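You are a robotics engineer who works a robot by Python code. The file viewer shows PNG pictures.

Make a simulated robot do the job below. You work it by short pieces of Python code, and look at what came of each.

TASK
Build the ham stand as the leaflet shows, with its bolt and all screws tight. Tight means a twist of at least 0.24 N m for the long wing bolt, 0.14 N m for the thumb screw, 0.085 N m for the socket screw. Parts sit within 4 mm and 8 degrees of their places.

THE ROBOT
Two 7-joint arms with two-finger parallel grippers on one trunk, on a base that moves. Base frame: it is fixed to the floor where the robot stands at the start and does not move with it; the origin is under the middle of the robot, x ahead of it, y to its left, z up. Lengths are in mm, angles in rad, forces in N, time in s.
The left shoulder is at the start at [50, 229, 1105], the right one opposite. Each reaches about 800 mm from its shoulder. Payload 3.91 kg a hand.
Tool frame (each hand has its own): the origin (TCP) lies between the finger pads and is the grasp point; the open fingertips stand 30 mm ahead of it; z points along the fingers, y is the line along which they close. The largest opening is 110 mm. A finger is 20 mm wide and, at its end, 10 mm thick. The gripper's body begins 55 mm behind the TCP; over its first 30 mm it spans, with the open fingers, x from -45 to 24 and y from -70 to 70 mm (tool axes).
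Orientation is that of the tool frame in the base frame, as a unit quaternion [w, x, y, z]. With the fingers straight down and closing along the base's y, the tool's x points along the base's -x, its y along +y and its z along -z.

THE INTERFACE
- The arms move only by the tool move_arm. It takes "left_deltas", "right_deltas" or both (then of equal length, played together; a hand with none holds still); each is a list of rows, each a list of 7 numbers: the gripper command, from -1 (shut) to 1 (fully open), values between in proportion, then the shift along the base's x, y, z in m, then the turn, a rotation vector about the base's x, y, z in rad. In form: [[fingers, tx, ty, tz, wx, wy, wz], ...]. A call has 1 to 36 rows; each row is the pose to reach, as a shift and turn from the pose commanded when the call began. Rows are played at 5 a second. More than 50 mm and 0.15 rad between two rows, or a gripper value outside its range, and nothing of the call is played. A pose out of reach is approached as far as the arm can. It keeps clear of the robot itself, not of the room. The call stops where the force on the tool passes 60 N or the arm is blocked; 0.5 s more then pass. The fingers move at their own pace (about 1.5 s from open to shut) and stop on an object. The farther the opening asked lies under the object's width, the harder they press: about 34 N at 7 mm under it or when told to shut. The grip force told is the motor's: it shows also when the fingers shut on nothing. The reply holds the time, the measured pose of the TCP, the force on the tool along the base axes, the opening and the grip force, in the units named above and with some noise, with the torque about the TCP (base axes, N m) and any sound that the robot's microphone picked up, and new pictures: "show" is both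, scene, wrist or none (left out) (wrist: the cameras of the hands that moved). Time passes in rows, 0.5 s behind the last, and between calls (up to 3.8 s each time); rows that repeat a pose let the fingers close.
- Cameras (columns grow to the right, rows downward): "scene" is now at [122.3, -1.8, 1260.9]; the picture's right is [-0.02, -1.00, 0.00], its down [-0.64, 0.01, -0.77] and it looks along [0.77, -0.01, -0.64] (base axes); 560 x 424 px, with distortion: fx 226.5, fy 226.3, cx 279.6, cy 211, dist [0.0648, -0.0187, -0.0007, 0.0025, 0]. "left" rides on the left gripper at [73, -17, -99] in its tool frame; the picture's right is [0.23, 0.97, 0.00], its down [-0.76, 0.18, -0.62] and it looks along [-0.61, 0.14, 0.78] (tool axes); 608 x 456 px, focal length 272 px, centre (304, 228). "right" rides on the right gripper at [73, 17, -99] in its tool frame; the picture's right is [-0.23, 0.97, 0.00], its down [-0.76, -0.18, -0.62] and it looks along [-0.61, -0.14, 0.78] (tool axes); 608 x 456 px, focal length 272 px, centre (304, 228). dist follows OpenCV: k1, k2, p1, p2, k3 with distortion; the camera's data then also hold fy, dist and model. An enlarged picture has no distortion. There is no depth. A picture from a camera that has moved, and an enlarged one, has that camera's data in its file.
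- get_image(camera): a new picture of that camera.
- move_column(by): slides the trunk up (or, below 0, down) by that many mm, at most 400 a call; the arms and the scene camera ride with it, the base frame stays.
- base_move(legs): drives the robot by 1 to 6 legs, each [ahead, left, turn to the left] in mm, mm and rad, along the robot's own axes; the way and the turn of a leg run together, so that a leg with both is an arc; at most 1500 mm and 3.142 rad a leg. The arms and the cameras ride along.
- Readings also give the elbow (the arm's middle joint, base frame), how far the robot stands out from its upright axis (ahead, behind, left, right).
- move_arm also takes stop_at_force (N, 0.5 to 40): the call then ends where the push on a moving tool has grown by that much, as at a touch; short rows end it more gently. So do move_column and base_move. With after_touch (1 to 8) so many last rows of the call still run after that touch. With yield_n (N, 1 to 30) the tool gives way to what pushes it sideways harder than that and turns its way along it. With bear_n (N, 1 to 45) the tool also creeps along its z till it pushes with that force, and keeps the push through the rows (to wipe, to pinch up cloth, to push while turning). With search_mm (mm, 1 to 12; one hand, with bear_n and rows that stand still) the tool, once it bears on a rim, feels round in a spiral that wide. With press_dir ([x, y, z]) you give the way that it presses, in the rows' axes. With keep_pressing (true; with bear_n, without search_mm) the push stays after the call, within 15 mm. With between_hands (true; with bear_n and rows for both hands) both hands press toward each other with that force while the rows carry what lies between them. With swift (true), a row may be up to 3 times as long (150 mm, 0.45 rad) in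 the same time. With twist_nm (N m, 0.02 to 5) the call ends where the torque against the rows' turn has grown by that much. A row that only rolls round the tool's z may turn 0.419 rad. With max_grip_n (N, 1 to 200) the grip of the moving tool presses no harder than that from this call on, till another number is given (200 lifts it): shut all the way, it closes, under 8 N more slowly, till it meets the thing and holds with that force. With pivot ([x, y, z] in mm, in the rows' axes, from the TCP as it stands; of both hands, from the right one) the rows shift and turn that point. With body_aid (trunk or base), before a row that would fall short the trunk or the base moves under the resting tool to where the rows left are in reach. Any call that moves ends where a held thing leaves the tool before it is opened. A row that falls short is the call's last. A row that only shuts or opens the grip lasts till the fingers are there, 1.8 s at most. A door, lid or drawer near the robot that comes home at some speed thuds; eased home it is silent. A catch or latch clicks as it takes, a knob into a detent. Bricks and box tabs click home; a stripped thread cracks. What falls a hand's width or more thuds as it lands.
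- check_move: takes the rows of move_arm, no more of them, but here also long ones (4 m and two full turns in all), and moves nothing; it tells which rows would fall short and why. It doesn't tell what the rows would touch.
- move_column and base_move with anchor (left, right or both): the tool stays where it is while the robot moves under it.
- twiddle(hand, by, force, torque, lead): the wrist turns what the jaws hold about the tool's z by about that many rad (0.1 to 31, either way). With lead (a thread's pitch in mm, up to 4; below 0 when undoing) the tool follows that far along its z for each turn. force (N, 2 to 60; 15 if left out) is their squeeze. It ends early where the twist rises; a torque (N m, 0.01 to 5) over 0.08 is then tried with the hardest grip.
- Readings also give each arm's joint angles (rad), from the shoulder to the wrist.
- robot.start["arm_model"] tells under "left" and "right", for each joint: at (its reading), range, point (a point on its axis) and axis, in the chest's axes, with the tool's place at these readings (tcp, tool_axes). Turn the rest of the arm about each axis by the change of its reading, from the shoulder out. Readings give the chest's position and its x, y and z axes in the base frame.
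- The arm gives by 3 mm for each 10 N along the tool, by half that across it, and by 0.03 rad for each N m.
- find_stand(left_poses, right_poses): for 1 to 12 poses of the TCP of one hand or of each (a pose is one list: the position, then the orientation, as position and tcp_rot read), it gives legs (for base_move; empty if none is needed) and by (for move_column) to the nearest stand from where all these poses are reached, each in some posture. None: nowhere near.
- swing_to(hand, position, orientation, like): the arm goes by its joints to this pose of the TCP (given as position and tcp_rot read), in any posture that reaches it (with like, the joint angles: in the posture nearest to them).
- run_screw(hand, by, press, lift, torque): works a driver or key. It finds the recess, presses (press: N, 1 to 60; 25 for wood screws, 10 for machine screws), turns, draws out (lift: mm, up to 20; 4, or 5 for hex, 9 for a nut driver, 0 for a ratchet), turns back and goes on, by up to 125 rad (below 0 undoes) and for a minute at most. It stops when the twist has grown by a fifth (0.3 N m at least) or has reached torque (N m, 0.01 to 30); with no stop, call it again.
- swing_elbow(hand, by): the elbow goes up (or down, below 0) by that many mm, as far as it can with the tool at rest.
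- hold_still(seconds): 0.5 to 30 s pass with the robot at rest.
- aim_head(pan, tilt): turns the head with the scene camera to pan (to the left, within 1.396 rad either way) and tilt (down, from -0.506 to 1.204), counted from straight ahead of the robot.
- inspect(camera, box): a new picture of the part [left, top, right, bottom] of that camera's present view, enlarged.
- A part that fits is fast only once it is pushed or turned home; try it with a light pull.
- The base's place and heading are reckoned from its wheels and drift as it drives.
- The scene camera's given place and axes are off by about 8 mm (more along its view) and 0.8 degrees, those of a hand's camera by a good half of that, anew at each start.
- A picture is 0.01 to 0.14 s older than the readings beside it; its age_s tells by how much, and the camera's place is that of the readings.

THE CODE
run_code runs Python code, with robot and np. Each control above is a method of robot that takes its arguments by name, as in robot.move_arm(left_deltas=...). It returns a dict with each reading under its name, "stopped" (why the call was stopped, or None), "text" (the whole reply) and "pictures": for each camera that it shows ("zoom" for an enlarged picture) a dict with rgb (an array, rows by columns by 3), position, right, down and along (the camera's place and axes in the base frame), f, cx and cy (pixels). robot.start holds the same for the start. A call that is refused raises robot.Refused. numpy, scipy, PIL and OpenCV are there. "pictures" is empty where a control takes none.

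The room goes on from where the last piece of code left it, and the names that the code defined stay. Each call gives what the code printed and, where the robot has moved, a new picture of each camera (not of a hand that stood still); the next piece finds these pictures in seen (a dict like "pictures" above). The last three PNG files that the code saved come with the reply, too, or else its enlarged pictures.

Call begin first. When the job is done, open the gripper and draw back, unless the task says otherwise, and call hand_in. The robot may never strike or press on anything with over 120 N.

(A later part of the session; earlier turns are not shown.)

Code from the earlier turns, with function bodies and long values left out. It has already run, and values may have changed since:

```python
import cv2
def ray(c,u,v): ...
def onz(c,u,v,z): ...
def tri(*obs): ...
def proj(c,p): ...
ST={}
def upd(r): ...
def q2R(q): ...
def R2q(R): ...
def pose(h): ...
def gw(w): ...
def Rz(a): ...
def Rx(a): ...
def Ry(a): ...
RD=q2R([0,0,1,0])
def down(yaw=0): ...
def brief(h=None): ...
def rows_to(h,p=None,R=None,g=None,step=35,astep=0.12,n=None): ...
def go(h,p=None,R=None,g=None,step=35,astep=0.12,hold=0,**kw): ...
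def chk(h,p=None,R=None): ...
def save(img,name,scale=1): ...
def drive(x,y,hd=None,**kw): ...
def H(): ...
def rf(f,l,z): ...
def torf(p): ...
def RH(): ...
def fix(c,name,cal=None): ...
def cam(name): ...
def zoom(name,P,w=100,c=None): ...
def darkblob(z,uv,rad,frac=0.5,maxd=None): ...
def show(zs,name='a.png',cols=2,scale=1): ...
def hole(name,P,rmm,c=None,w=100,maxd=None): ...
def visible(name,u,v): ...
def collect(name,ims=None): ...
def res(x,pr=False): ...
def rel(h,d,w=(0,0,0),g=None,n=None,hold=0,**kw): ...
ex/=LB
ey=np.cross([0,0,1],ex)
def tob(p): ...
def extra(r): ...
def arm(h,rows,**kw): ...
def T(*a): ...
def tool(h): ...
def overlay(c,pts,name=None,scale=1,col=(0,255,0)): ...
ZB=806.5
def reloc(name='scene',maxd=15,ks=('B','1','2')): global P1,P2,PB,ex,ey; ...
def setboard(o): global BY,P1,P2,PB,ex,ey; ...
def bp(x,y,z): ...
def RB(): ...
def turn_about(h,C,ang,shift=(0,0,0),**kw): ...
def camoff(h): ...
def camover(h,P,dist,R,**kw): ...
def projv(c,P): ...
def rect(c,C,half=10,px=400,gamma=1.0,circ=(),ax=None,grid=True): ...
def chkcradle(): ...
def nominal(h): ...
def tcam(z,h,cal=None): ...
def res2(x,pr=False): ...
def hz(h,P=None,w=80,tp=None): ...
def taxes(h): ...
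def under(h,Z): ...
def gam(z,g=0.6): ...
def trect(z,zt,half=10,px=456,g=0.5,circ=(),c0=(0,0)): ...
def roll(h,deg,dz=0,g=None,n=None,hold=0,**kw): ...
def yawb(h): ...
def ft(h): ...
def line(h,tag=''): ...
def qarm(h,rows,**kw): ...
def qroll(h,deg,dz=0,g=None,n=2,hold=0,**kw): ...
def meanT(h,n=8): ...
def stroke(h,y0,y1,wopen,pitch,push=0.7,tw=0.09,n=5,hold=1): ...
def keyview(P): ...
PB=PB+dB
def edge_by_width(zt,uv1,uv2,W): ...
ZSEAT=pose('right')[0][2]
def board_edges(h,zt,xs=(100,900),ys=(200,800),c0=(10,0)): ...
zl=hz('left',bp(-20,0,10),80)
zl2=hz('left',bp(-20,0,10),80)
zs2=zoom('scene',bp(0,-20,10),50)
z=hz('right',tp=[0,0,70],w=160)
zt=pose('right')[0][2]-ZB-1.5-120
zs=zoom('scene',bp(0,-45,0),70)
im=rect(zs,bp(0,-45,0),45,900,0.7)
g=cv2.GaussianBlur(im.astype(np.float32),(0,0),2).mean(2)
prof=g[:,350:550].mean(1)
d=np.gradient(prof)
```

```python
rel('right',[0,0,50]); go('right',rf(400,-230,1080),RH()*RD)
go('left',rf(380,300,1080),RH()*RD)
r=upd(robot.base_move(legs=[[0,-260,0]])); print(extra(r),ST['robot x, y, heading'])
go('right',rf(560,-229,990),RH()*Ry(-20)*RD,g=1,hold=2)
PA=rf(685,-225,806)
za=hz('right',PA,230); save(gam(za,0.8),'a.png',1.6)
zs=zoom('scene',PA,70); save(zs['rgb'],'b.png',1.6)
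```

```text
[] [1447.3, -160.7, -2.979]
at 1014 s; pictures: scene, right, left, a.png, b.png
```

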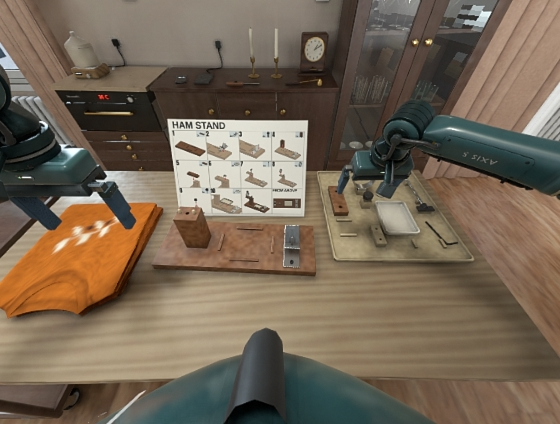

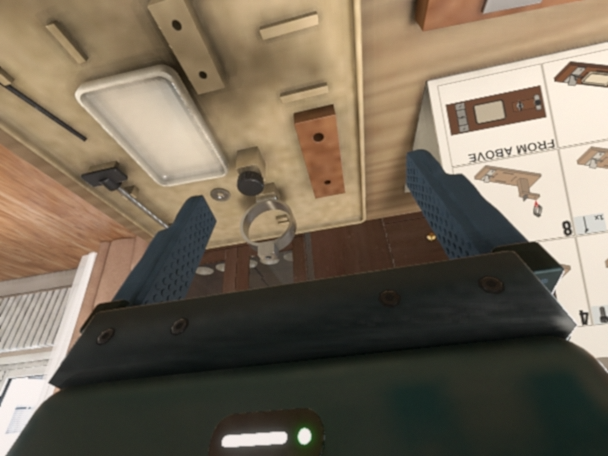

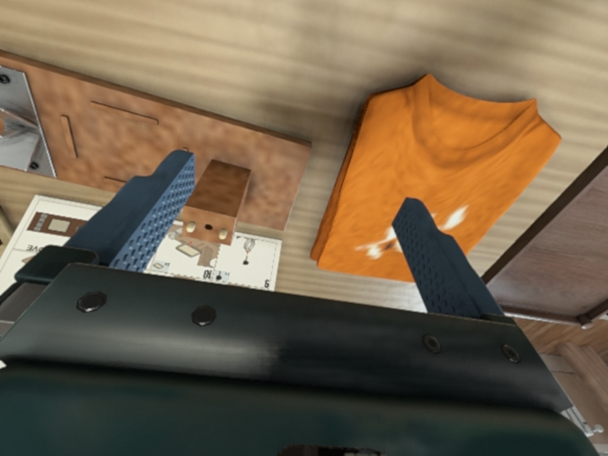

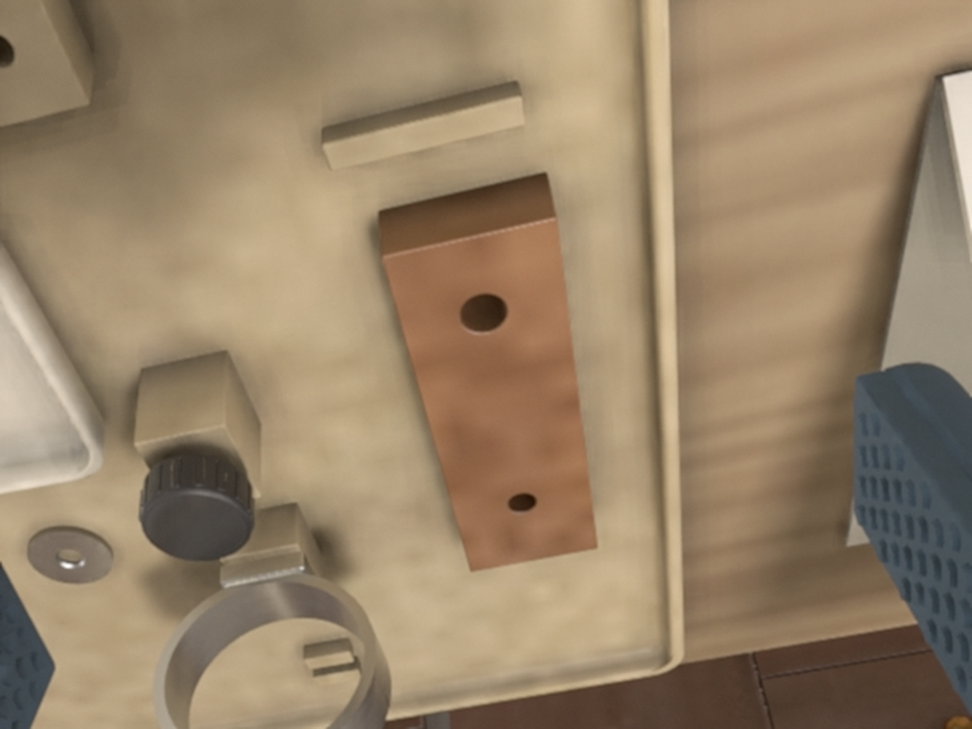

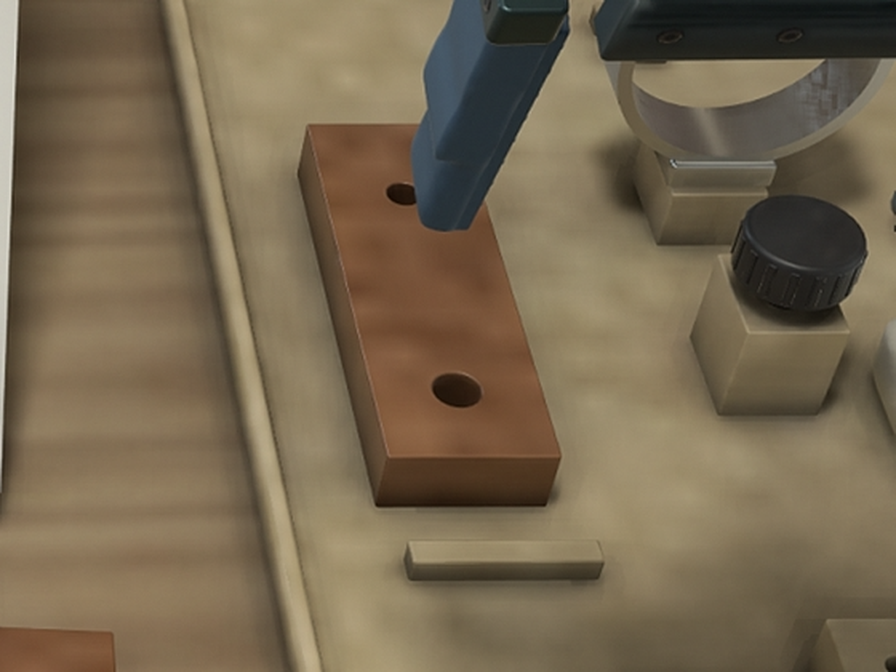

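```python
M={}
for k,(p,q) in {'big':((484,313),(457,390)),'small':((522,502),(404,193)),'NR':((384,258),(560,457)),'NL':((555,218),(388,457)),'FL':((596,547),(307,125)),'bNL':((546,174),(377,505)),'thumb':((196,517),(800,236))}.items():
    P,e=T((za,1.6,p),(zs,1.6,q)); M[k]=P; print(k,torf(P),e,torf(onz(za,p[0]/1.6,p[1]/1.6,806)))
A0=onz(za,484/1.6,313/1.6,806); A1=onz(za,522/1.6,502/1.6,806); u=(A1-A0)/np.linalg.norm(A1-A0); AY=np.degrees(np.arctan2(u[1],u[0]))
RA=Rz(AY)*Ry(-22)*RD
G0=A0+u*42; G0[2]=796
PA=G0-RA.apply([0,0,24]); print(torf(PA),AY-np.degrees(H()), 'lowest corner',(PA+RA.apply([10,0,30]))[2],(PA+RA.apply([-10,0,30]))[2])
chk('right',PA,RA)
```

```text
big [ 669.096 -222.94   801.773] [0.452 0.452] [ 666.08  -222.618  806.   ]
small [ 748.701 -223.454  802.938] [0.41 0.41] [ 745.773 -223.332  806.   ]
NR [ 645.898 -245.826  799.675] [0.616 0.616] [ 641.826 -244.726  806.   ]
NL [ 645.375 -200.192  800.544] [0.391 0.391] [ 641.74  -200.278  806.   ]
FL [ 781.895 -201.152  801.351] [0.605 0.605] [ 776.897 -201.394  806.   ]
bNL [ 644.816 -200.217  782.657] [0.448 0.448] [ 629.015 -201.01   806.   ]
thumb [ 702.685 -319.135  824.839] [0.681 0.681] [ 721.833 -327.817  806.   ]
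[ 699.089 -222.914  818.252] -0.513612929906202 lowest corner 786.6908309384402 794.1829628067584
every row is in reach
at 1014 s; pictures: scene
```

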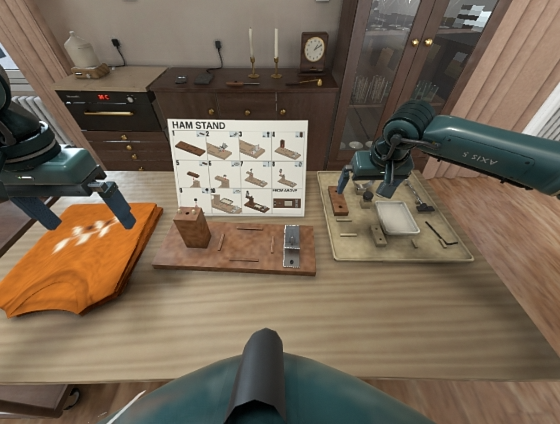

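```python
PA=PA+u*3+[0,0,2.5]
go('right',PA+RA.apply([0,0,-60]),RA,g=gw(62),hold=1); r=go('right',PA,RA,step=15,stop_at_force=5,hold=1); brief('right')
z=hz('right',tp=[0,0,25],w=260); save(gam(z,0.8),'a.png',0.8)
```

```text
>> ['right hand out of reach, approached as far as the arm can: row 4 (row 4: joint 7 at its end (1 is at the shoulder); short by 4.0 mm and 0.0 rad)']
right p [720.5 -54.  824.2] z [-0.372 -0.058 -0.927] y [ 0.151 -0.989  0.001] open 62.0 gf 0.0 F [0.0, 0.2, 0.8] T [0.01, 0.0, -0.02]
at 1018 s; pictures: scene, right, a.png
```

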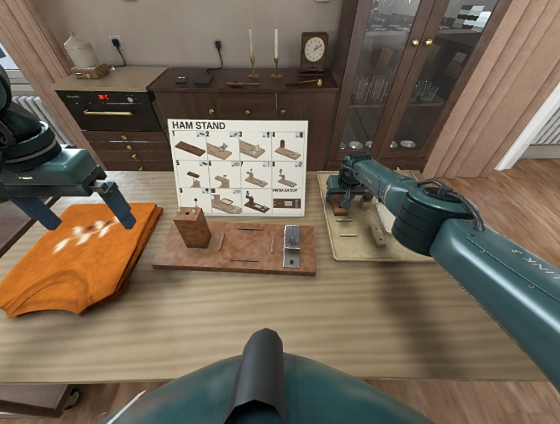

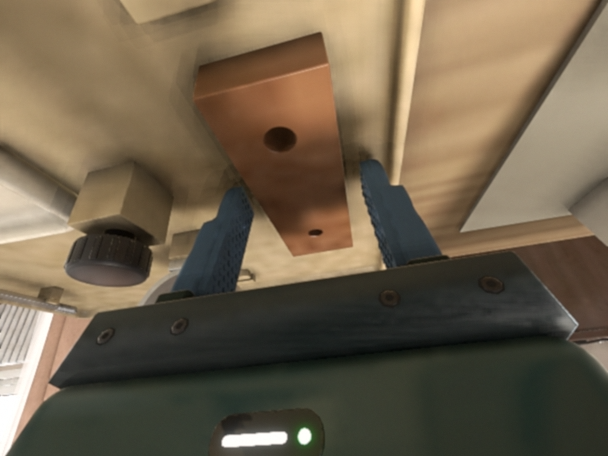

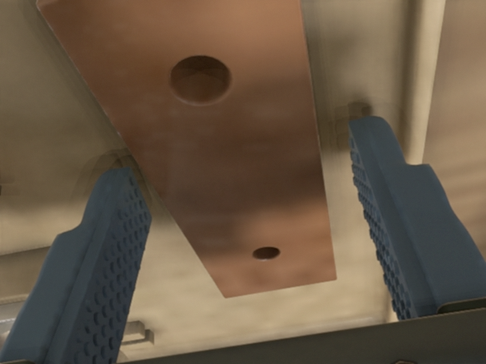

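```python
rel('right',-u*6+[0,0,-4],n=3,stop_at_force=5,hold=1); brief('right')
rel('right',[0,0,0],g=gw(50),hold=1); rel('right',[0,0,0],g=-1,hold=2); brief('right'); ZAG=pose('right')[0][2]
rel('right',-u*10+[0,0,25],n=3); rel('right',-u*60+[0,0,70],n=4,hold=1); brief('right')
z=hz('right',tp=[0,0,25],w=260); save(gam(z,0.8),'a.png',0.8)
```

```text
right p [725.6 -53.9 820.4] z [-0.374 -0.055 -0.926] y [ 0.148 -0.989 -0.001] open 62.0 gf 0.1 F [0.4, -0.3, -0.1] T [0.05, 0.03, 0.0]
right p [725.6 -54.  820.3] z [-0.372 -0.058 -0.927] y [ 0.151 -0.989  0.001] open 45.4 gf 33.5 F [0.8, 0.4, -0.2] T [0.01, 0.0, -0.01]
right p [795.9 -44.4 916.3] z [-0.374 -0.055 -0.926] y [ 0.148 -0.989 -0.001] open 45.4 gf 33.8 F [0.3, -0.3, -1.1] T [-0.01, -0.02, -0.02]
at 1024 s; pictures: scene, right, a.png
```

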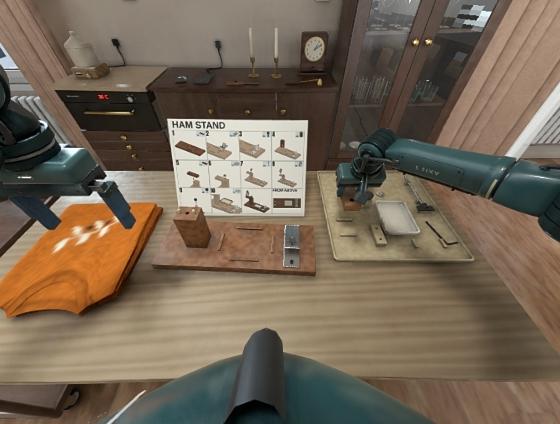

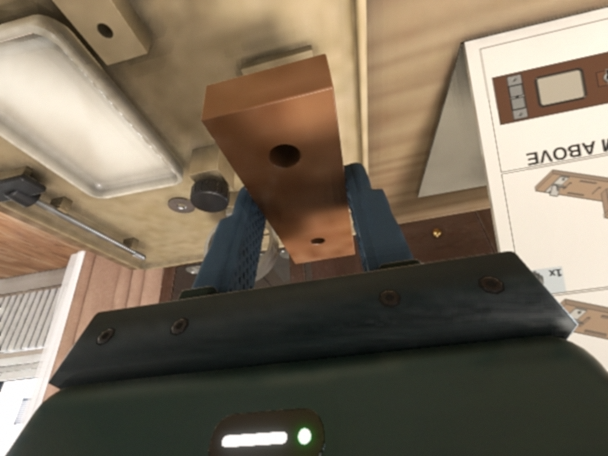

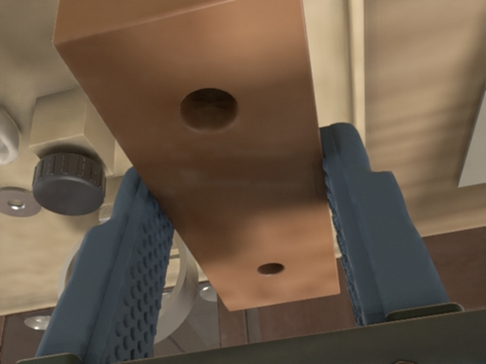

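```python
go('right',rf(450,-170,1030),RH()*Ry(-22)*RD); go('right',rf(450,-120,1060),RH()*Rx(70)*Ry(-22)*RD,hold=1)
go('left',rf(420,150,1050),RH()*Rz(15)*Rx(-80)*RD,hold=2); brief()
p,R=pose('right'); Ra=R*RD.inv()*Ry(22)*RD
PBOT=p+Ra.apply([0,0,ZAG-786])
zl=hz('left',PBOT+Ra.apply([-15,0,0]),220)
show([gam(zl,0.7),rect(zl,PBOT+Ra.apply([-15,0,0]),80,456,0.7,ax=(Ra.apply([1,0,0]),Ra.apply([0,1,0])))])
```

```text
left p [1056.7 -376.5 1049.6] z [-0.405  0.899 -0.17 ] y [ 0.073 -0.153 -0.986] open 109.9 gf 0.1 F [-1.0, 0.6, 0.1] T [0.01, -0.02, 0.02]
right p [ 985.  -114.6 1061.4] z [-0.228 -0.921 -0.317] y [ 0.057 -0.337  0.94 ] open 45.4 gf 33.7 F [0.3, 0.1, 0.0] T [0.0, -0.03, 0.02]
at 1032 s; pictures: scene, right, left, a.png
```

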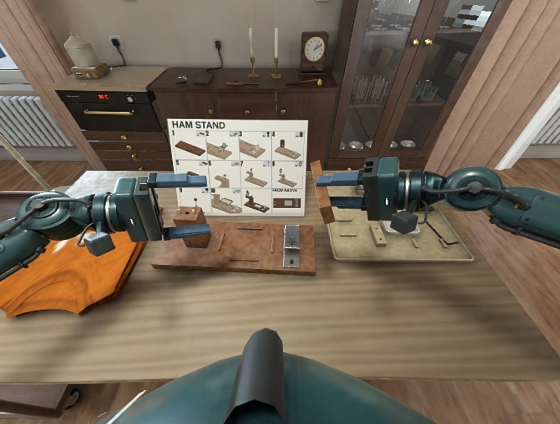

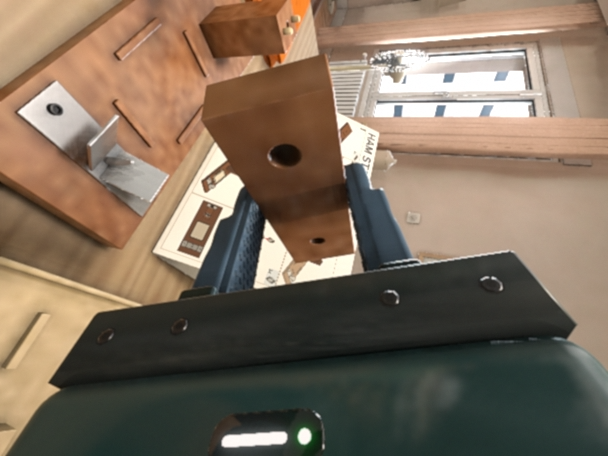

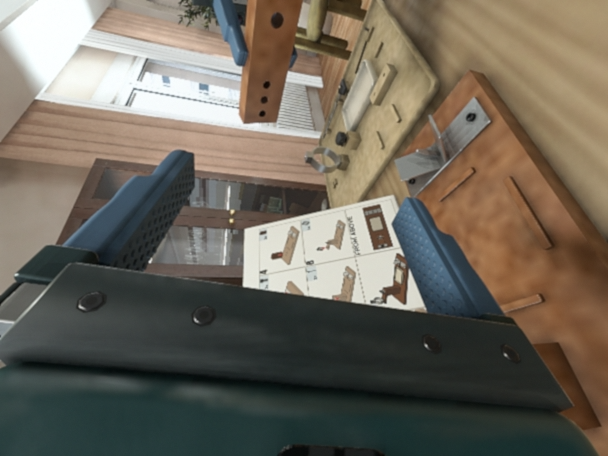

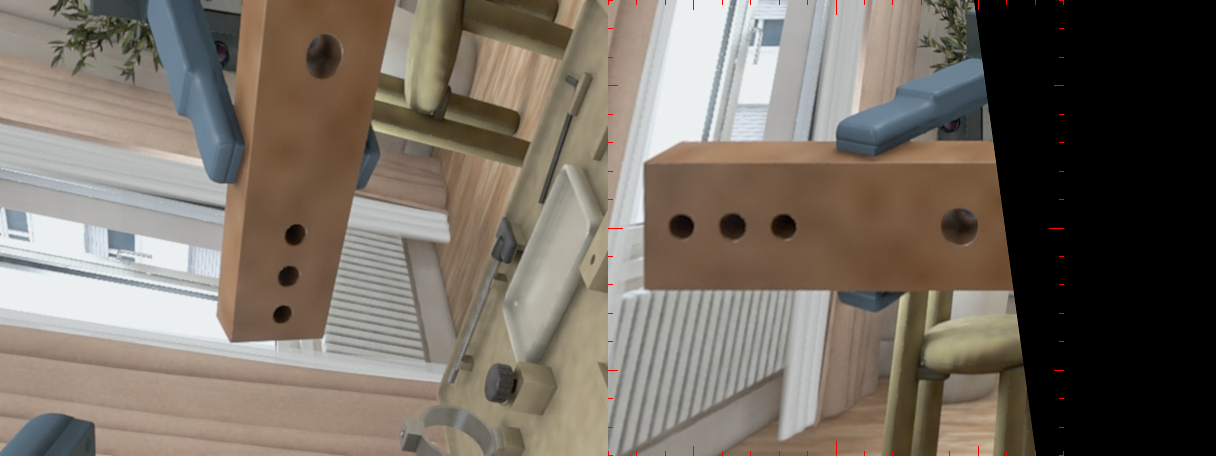

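```python
go('left',rf(380,330,1080),RH()*RD)
go('right',rf(420,-120,1020),RH()*Ry(-22)*RD)
Rp=RB()*Rz(-90)*Ry(-22)*RD; pp=rf(345,20,ZAG+15)
chk('right',pp,Rp)
go('right',pp+[0,0,110],Rp); go('right',pp,Rp,step=25,hold=1)
r=rel('right',[0,0,-28],n=28,stop_at_force=4); brief('right')
PAT=pose('right')[0].copy()
rel('right',[0,0,0],g=gw(50),hold=1); rel('right',[0,0,0],g=gw(64),hold=1); rel('right',Rp.apply([0,0,-70]),n=4); go('right',rf(400,-250,1050),RH()*RD,g=1)
Rl=RB()*Rz(90)*RD
go('left',np.r_[(PAT+30*ex)[:2],1040],Rl,g=gw(64)); go('left',np.r_[(PAT+30*ex)[:2],880],Rl,hold=2); brief('left')
z=hz('left',tp=[0,0,78],w=320); zt=pose('left')[0][2]-802
show([gam(z,0.8),trect(z,zt,80,456,0.8,c0=(-10,0))])
```

```text
every row is in reach
  >> ["stopped in row 23 (right hand): the force on the tool changed by as much as was asked; the commanded pose now lies on the row's line, as far along as the tool got"]
STOP: stopped in row 23 (right hand): the force on the tool changed by as much as was asked; the commanded pose now lies on the row's line, as far along as the tool got
right p [1110.2 -236.7  814.6] z [-0.034  0.378 -0.925] y [-0.996 -0.087  0.002] open 45.4 gf 34.0 F [0.3, -0.7, -0.4] T [0.06, 0.0, 0.01]
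STOPPED stopped in row 23 (right hand): the force on the tool changed by as much as was asked; the commanded pose now lies on the row's line, as far along as the tool got
left p [1108.6 -205.7  880.8] z [-0.006 -0.    -1.   ] y [ 0.996  0.09  -0.006] open 64.4 gf 0.0 F [-0.1, -0.1, 0.1] T [0.0, -0.01, 0.01]
at 1059 s; pictures: scene, right, left, a.png
```

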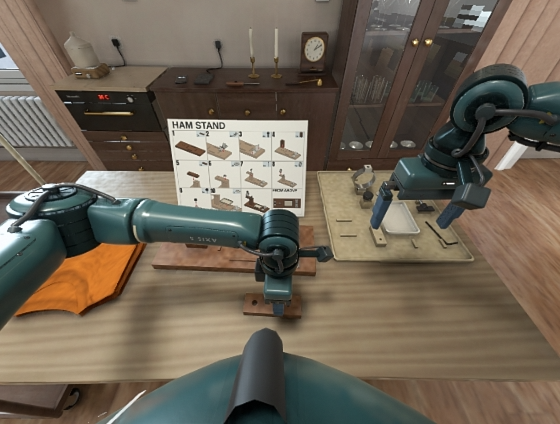

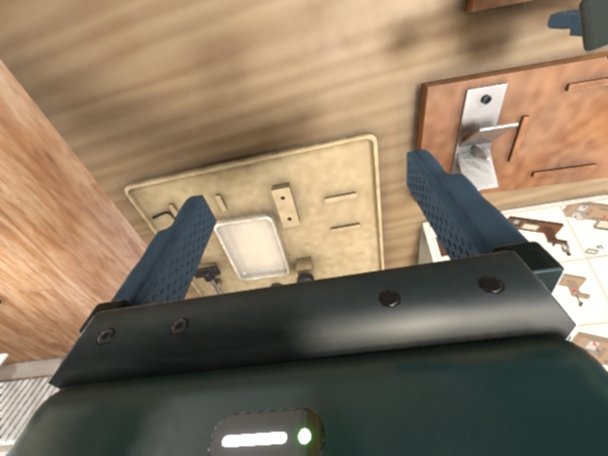

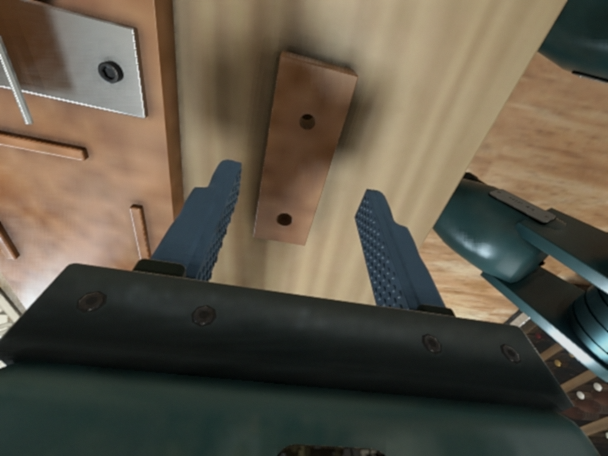

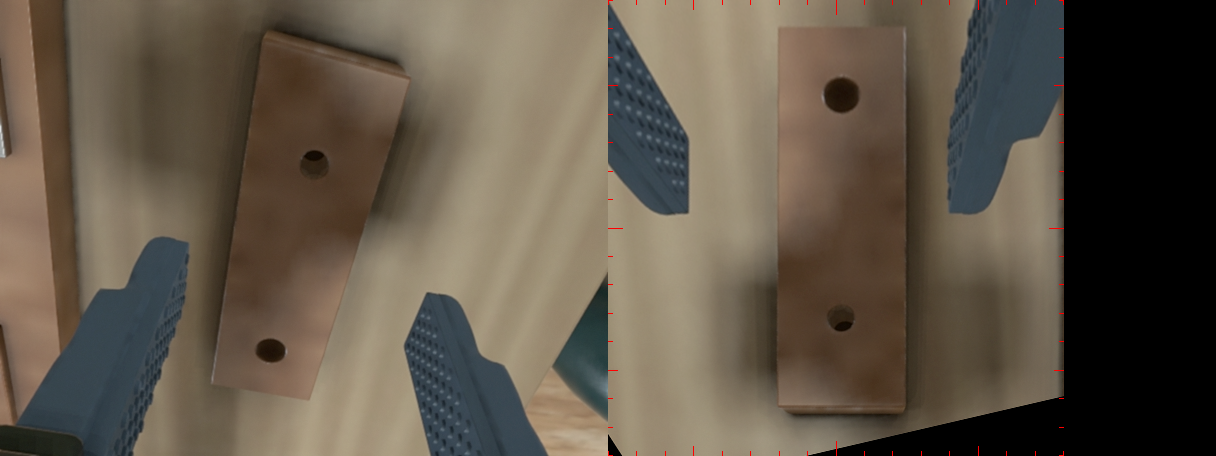

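```python
a,b=taxes('left'); rel('left',1.8*a-3.6*b+[0,0,-45],n=3); go('left',np.r_[pose('left')[0][:2],815],step=10,stop_at_force=4,hold=1)
rel('left',[0,0,0],g=gw(50),hold=1); rel('left',[0,0,0],g=-1,hold=2); brief('left'); ZLG=pose('left')[0][2]
rel('left',[0,0,60],n=3); rel('left',[0,0,140],n=5)
z,e,im=hole('scene',bp(0,0,121),4.6,w=70,maxd=12); PT=onz(z,*e[0],ZB+120); print(tob(PT)); zT=z
ZPT=ZB+1.5+120; zb=ZLG-781
go('left',np.r_[(PT-85*ex)[:2],1015],Rl); go('left',np.r_[(PT-85*ex)[:2],ZPT+zb+28],Rl,hold=2); brief('left')
z=hz('left',tp=[45,0,45],w=260); zt=pose('left')[0][2]-ZPT
show([gam(z,0.8),trect(z,zt,40,456,0.8,c0=(70,0)),trect(z,zb-20,40,456,0.8,c0=(25,0)),im],cols=2,scale=0.9)
```

```text
left p [1106.3 -203.   815.4] z [-0.004 -0.002 -1.   ] y [ 0.996  0.09  -0.004] open 45.8 gf 33.7 F [0.0, 0.3, -0.5] T [0.06, -0.02, 0.0]
[  0.584  -2.051 120.   ]
left p [ 974.2 -547.7  989.2] z [-0.003  0.003 -1.   ] y [ 0.995  0.099 -0.003] open 45.8 gf 33.7 F [0.5, -1.3, -0.4] T [-0.04, 0.02, 0.01]
at 1069 s; pictures: scene, left, a.png
```

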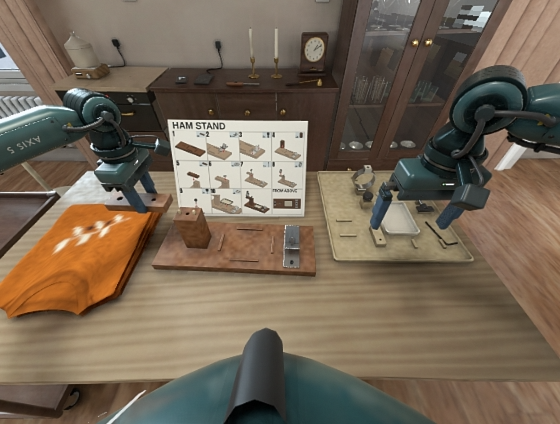

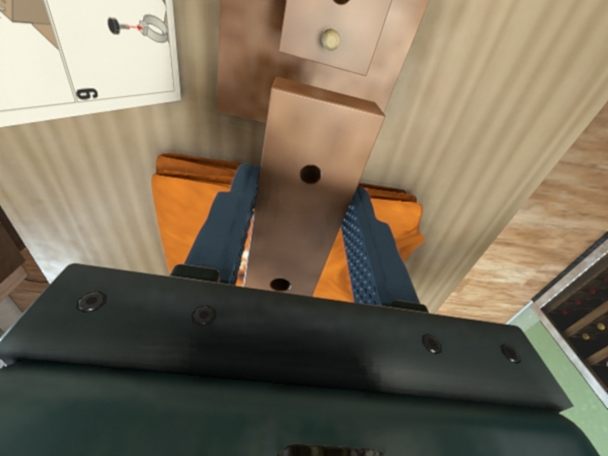

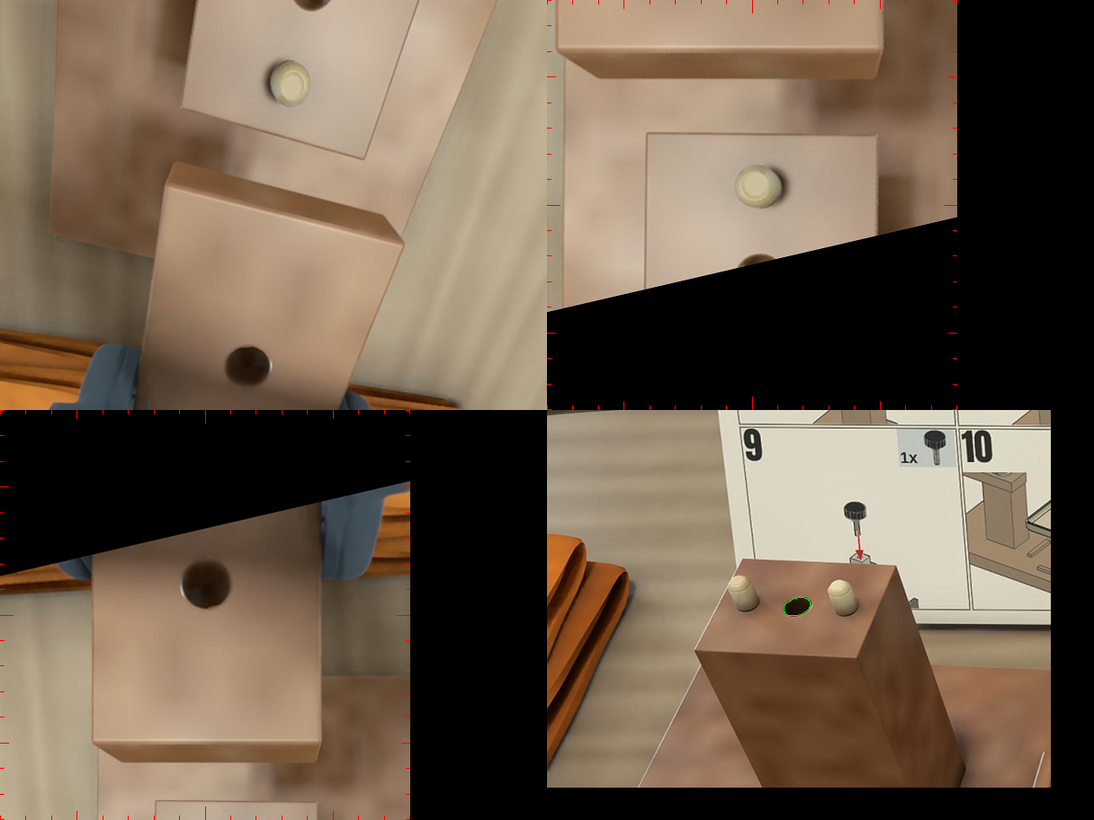

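```python
a,b=taxes('left'); rel('left',1.6*a-66.0*b,[0,0,np.radians(-0.4)],n=5,hold=1); rel('left',[0,0,-9],n=4,hold=2,stop_at_force=3); brief('left')
go('right',bp(190,0,190),RB()*Rz(-10)*Rx(75)*RD,hold=2)
z=hz('left',tp=[48,0,60],w=260); zt=pose('left')[0][2]-ZPT
zs=zoom('scene',bp(0,-20,128),60); zr=hz('right',bp(25,0,128),100); print(tob(zr['position']),zt-zb)
show([trect(z,zt+120,40,456,0.8,c0=(40,0)),trect(z,zb,40,456,0.8,c0=(40,0)),rect(zs,bp(0,-22.7-2,128),40,456,0.7,ax=(ex,np.array([0,0,1.]))),rect(zr,bp(30,-2,128),40,456,0.7,ax=(ey,np.array([0,0,1.])))],cols=2,scale=0.9)
```

```text
left p [ 965.  -482.   981.6] z [ 0.    -0.006 -1.   ] y [ 0.996  0.089 -0.   ] open 45.8 gf 34.2 F [-0.6, -0.7, -1.9] T [-0.01, 0.0, -0.03]
[269.92  -89.211 231.787] 19.200000000000045
at 1075 s; pictures: scene, right, left, a.png
```

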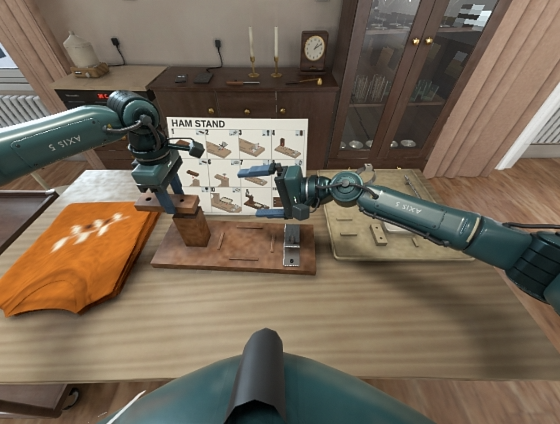

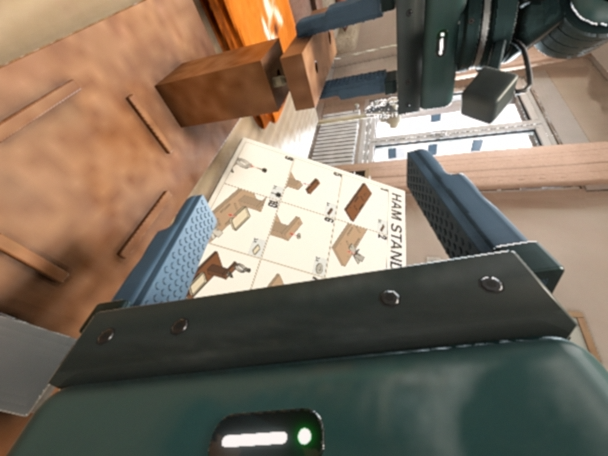

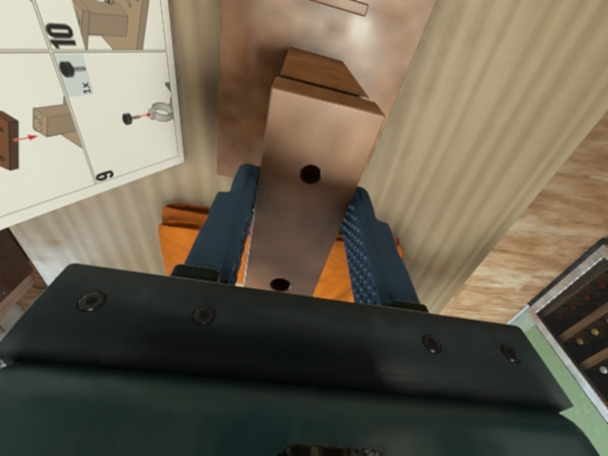

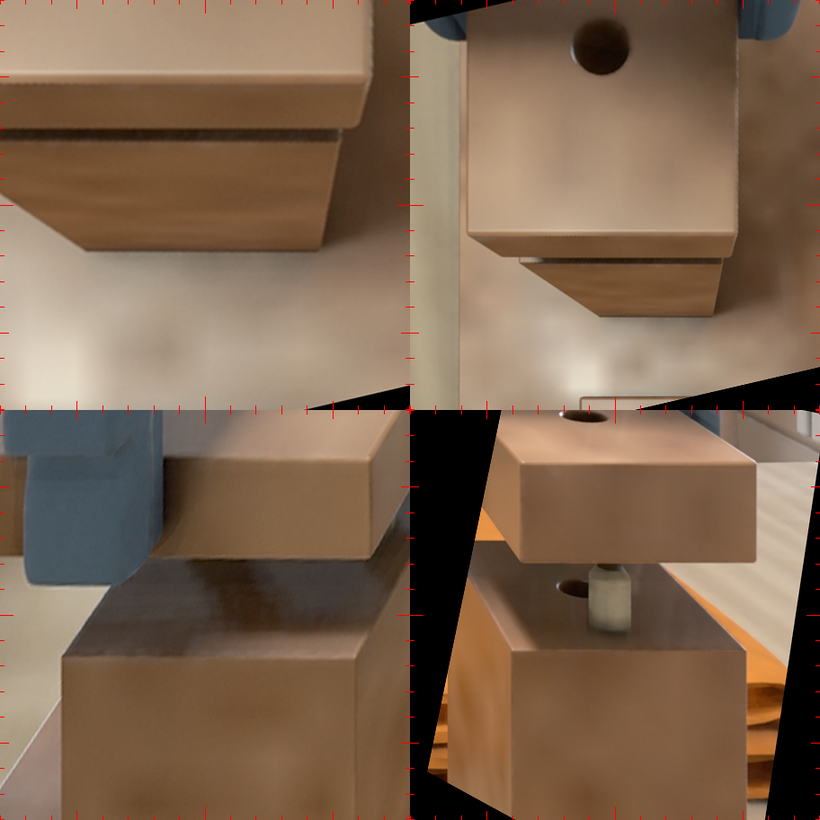

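```python
rel('left',-0.9*ey-0.5*ex,hold=1)
r=rel('left',[0,0,-24],n=32,stop_at_force=6); brief('left'); print(pose('left')[0][2]-ZPT-zb)
def armview():
    zs=zoom('scene',bp(-20,-20,128),70); zr=hz('right',bp(25,0,128),100)
    show([rect(zs,bp(-20,-22.7-2,128),60,456,0.7,ax=(ex,np.array([0,0,1.]))),rect(zr,bp(30,-2,128),40,456,0.7,ax=(ey,np.array([0,0,1.])))],cols=2,scale=0.9)
armview()
```

```text
>> ["stopped in row 29 (left hand): the force on the tool changed by as much as was asked; the commanded pose now lies on the row's line, as far along as the tool got"]
STOP: stopped in row 29 (left hand): the force on the tool changed by as much as was asked; the commanded pose now lies on the row's line, as far along as the tool got
left p [ 965.7 -483.8  964. ] z [-0.004  0.004 -1.   ] y [ 0.996  0.09  -0.004] open 45.8 gf 33.9 F [-0.5, 0.8, 0.0] T [0.08, 0.05, -0.01]
STOPPED stopped in row 29 (left hand): the force on the tool changed by as much as was asked; the commanded pose now lies on the row's line, as far along as the tool got
1.6000000000000227
at 1082 s; pictures: scene, left, a.png
```

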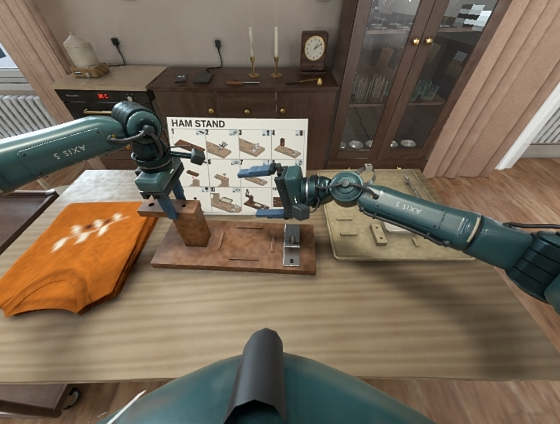

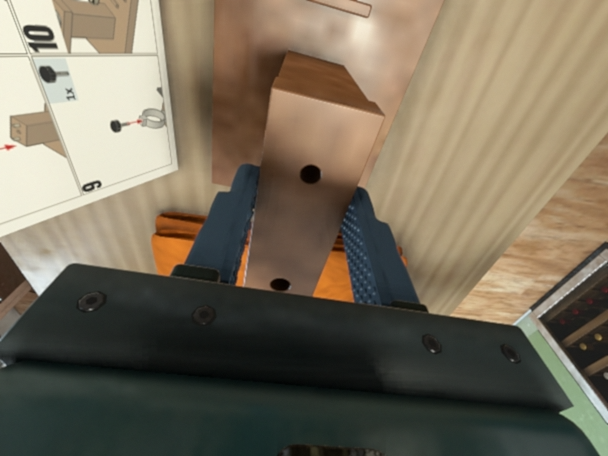

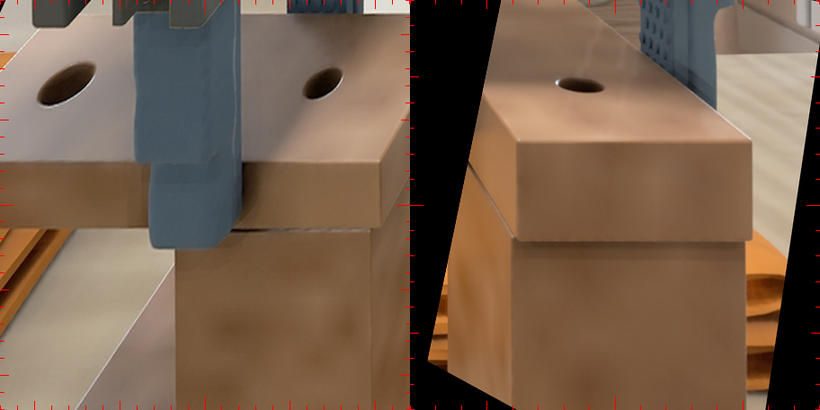

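```python
r=rel('left',[0,0,-4],n=8,stop_at_force=12); brief('left')
rel('left',[0,0,2.5],n=2)
rel('left',[0,0,0],g=gw(52),hold=1); rel('left',[0,0,0],g=gw(70),hold=1); rel('left',[0,0,70],n=5,hold=2); brief('left')
armview()
```

```text
left p [ 965.6 -483.3  963.9] z [-0.003  0.003 -1.   ] y [ 0.996  0.09  -0.003] open 45.8 gf 33.9 F [0.2, 0.6, 7.8] T [0.09, -0.07, 0.03]
left p [ 965.8 -482.6 1031.5] z [-0.003  0.003 -1.   ] y [ 0.996  0.09  -0.003] open 69.9 gf 0.0 F [-0.3, -0.8, 0.1] T [0.01, -0.03, 0.01]
at 1087 s; pictures: scene, left, a.png
```

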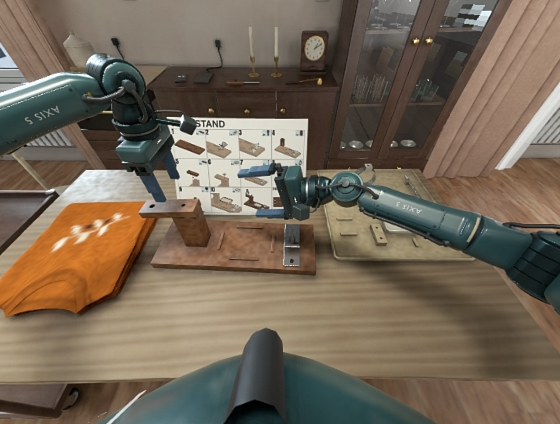

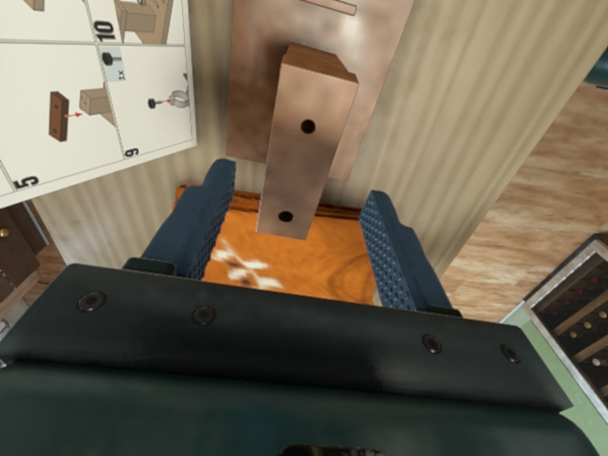

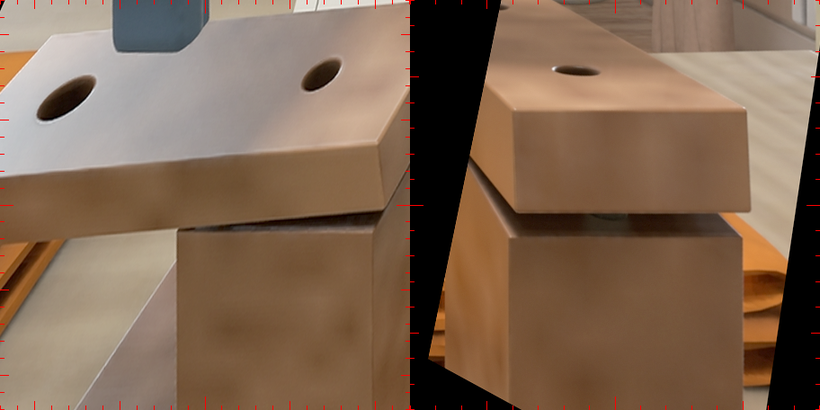

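```python
ims=[]
for i in range(3):
    zs=zoom('scene',bp(-20,-20,128),70); ims.append(rect(zs,bp(-20,-22.7-2,128),60,456,0.7,ax=(ex,np.array([0,0,1.]))))
    if i<2: upd(robot.hold_still(seconds=15))
show(ims,cols=3,scale=0.9)
```

```text
at 1117 s; pictures: scene, a.png
```

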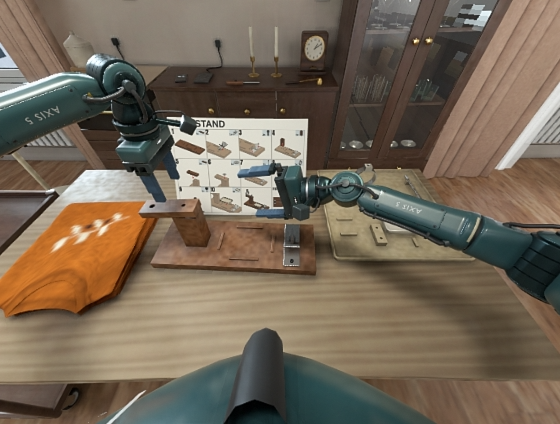

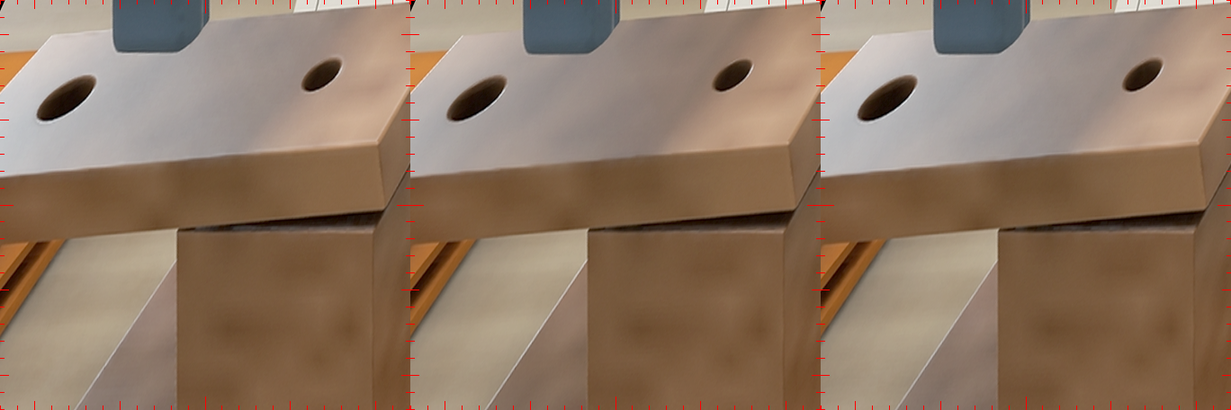

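```python
go('right',rf(400,-260,1080),RH()*RD,g=1); rel('left',[0,0,50]); go('left',rf(380,280,1100),RH()*RD,g=1)
c=cam('scene'); print(torf(onz(c,558,381,781)),ST['chest position'])
BSAVE=dict(B=torf(PB),yaw=BY-np.degrees(H()))
H0=H()
w1=rf(-100,0,0); w2=rf(-100,-1000,0); w3=rf(610,-990,0)
upd(robot.move_column(by=float(1240-ST['chest position'][2])))
drive(*w1[:2]); drive(*w2[:2]); drive(*w2[:2],H0+np.pi/2); drive(*w3[:2])
r=upd(robot.aim_head(pan=0,tilt=0.8))
```

```text
[ 201.699 -548.851  781.   ] [1448.1, -159.6, 1191.4]
drive None [1548.2, -142.2, -2.985]
drive None [1378.1, 846.4, -2.975]
drive None [1382.1, 838.9, -1.447]
drive None [686.5, 723.4, -1.45]
at 1148 s; pictures: scene, right, left
```

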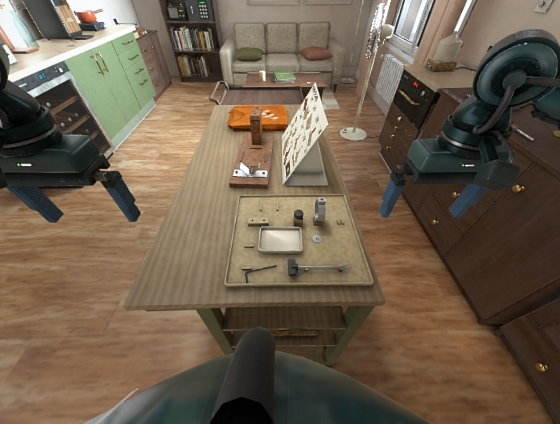

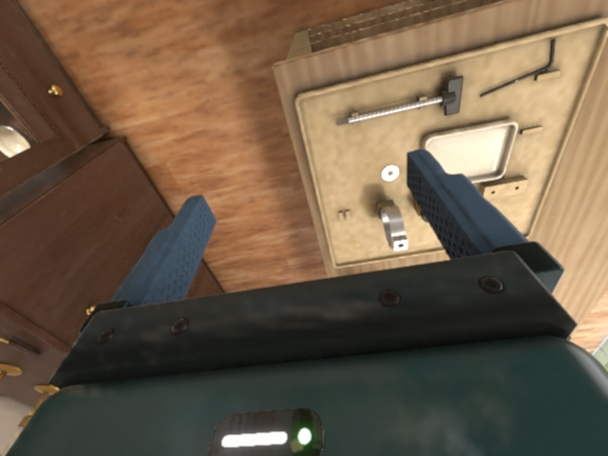

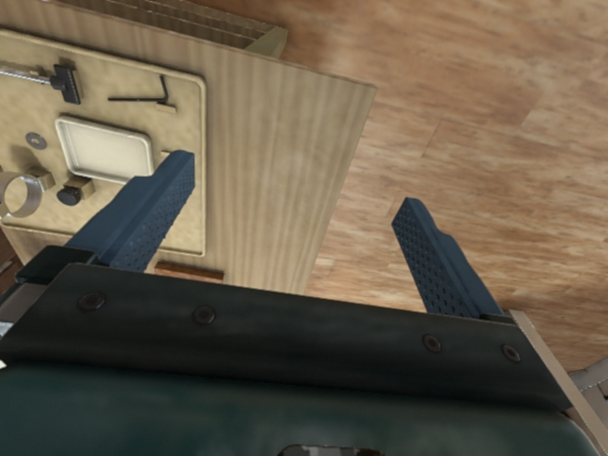

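```python
c=fix(seen['scene'],'scene'); e=[torf(onz(c,*uv,781)) for uv in[(123,310),(385,303)]]; print(e)
PW=onz(c,316,239,788); print(torf(PW))
r=upd(robot.base_move(legs=[[float((e[0][0]+e[1][0])/2-305),0,0]])); print(extra(r)); upd(robot.move_column(by=-50))
go('right',PW+[0,0,200]-rf(30,0,0)+rf(0,0,0),RH()*RD,g=gw(70),hold=2)
za=hz('right',PW+rf(40,10,30)-rf(0,0,0),220); save(gam(za,0.8),'a.png',1.6)
zs=zoom('scene',PW+rf(50,20,40)-rf(0,0,0),70); save(zs['rgb'],'b.png',1.6)
```

```text
[array([363.654, 399.929, 781.   ]), array([ 375.144, -286.307,  781.   ])]
[ 581.72  -128.972  788.   ]
[]
at 1152 s; pictures: scene, right, left, a.png, b.png
```

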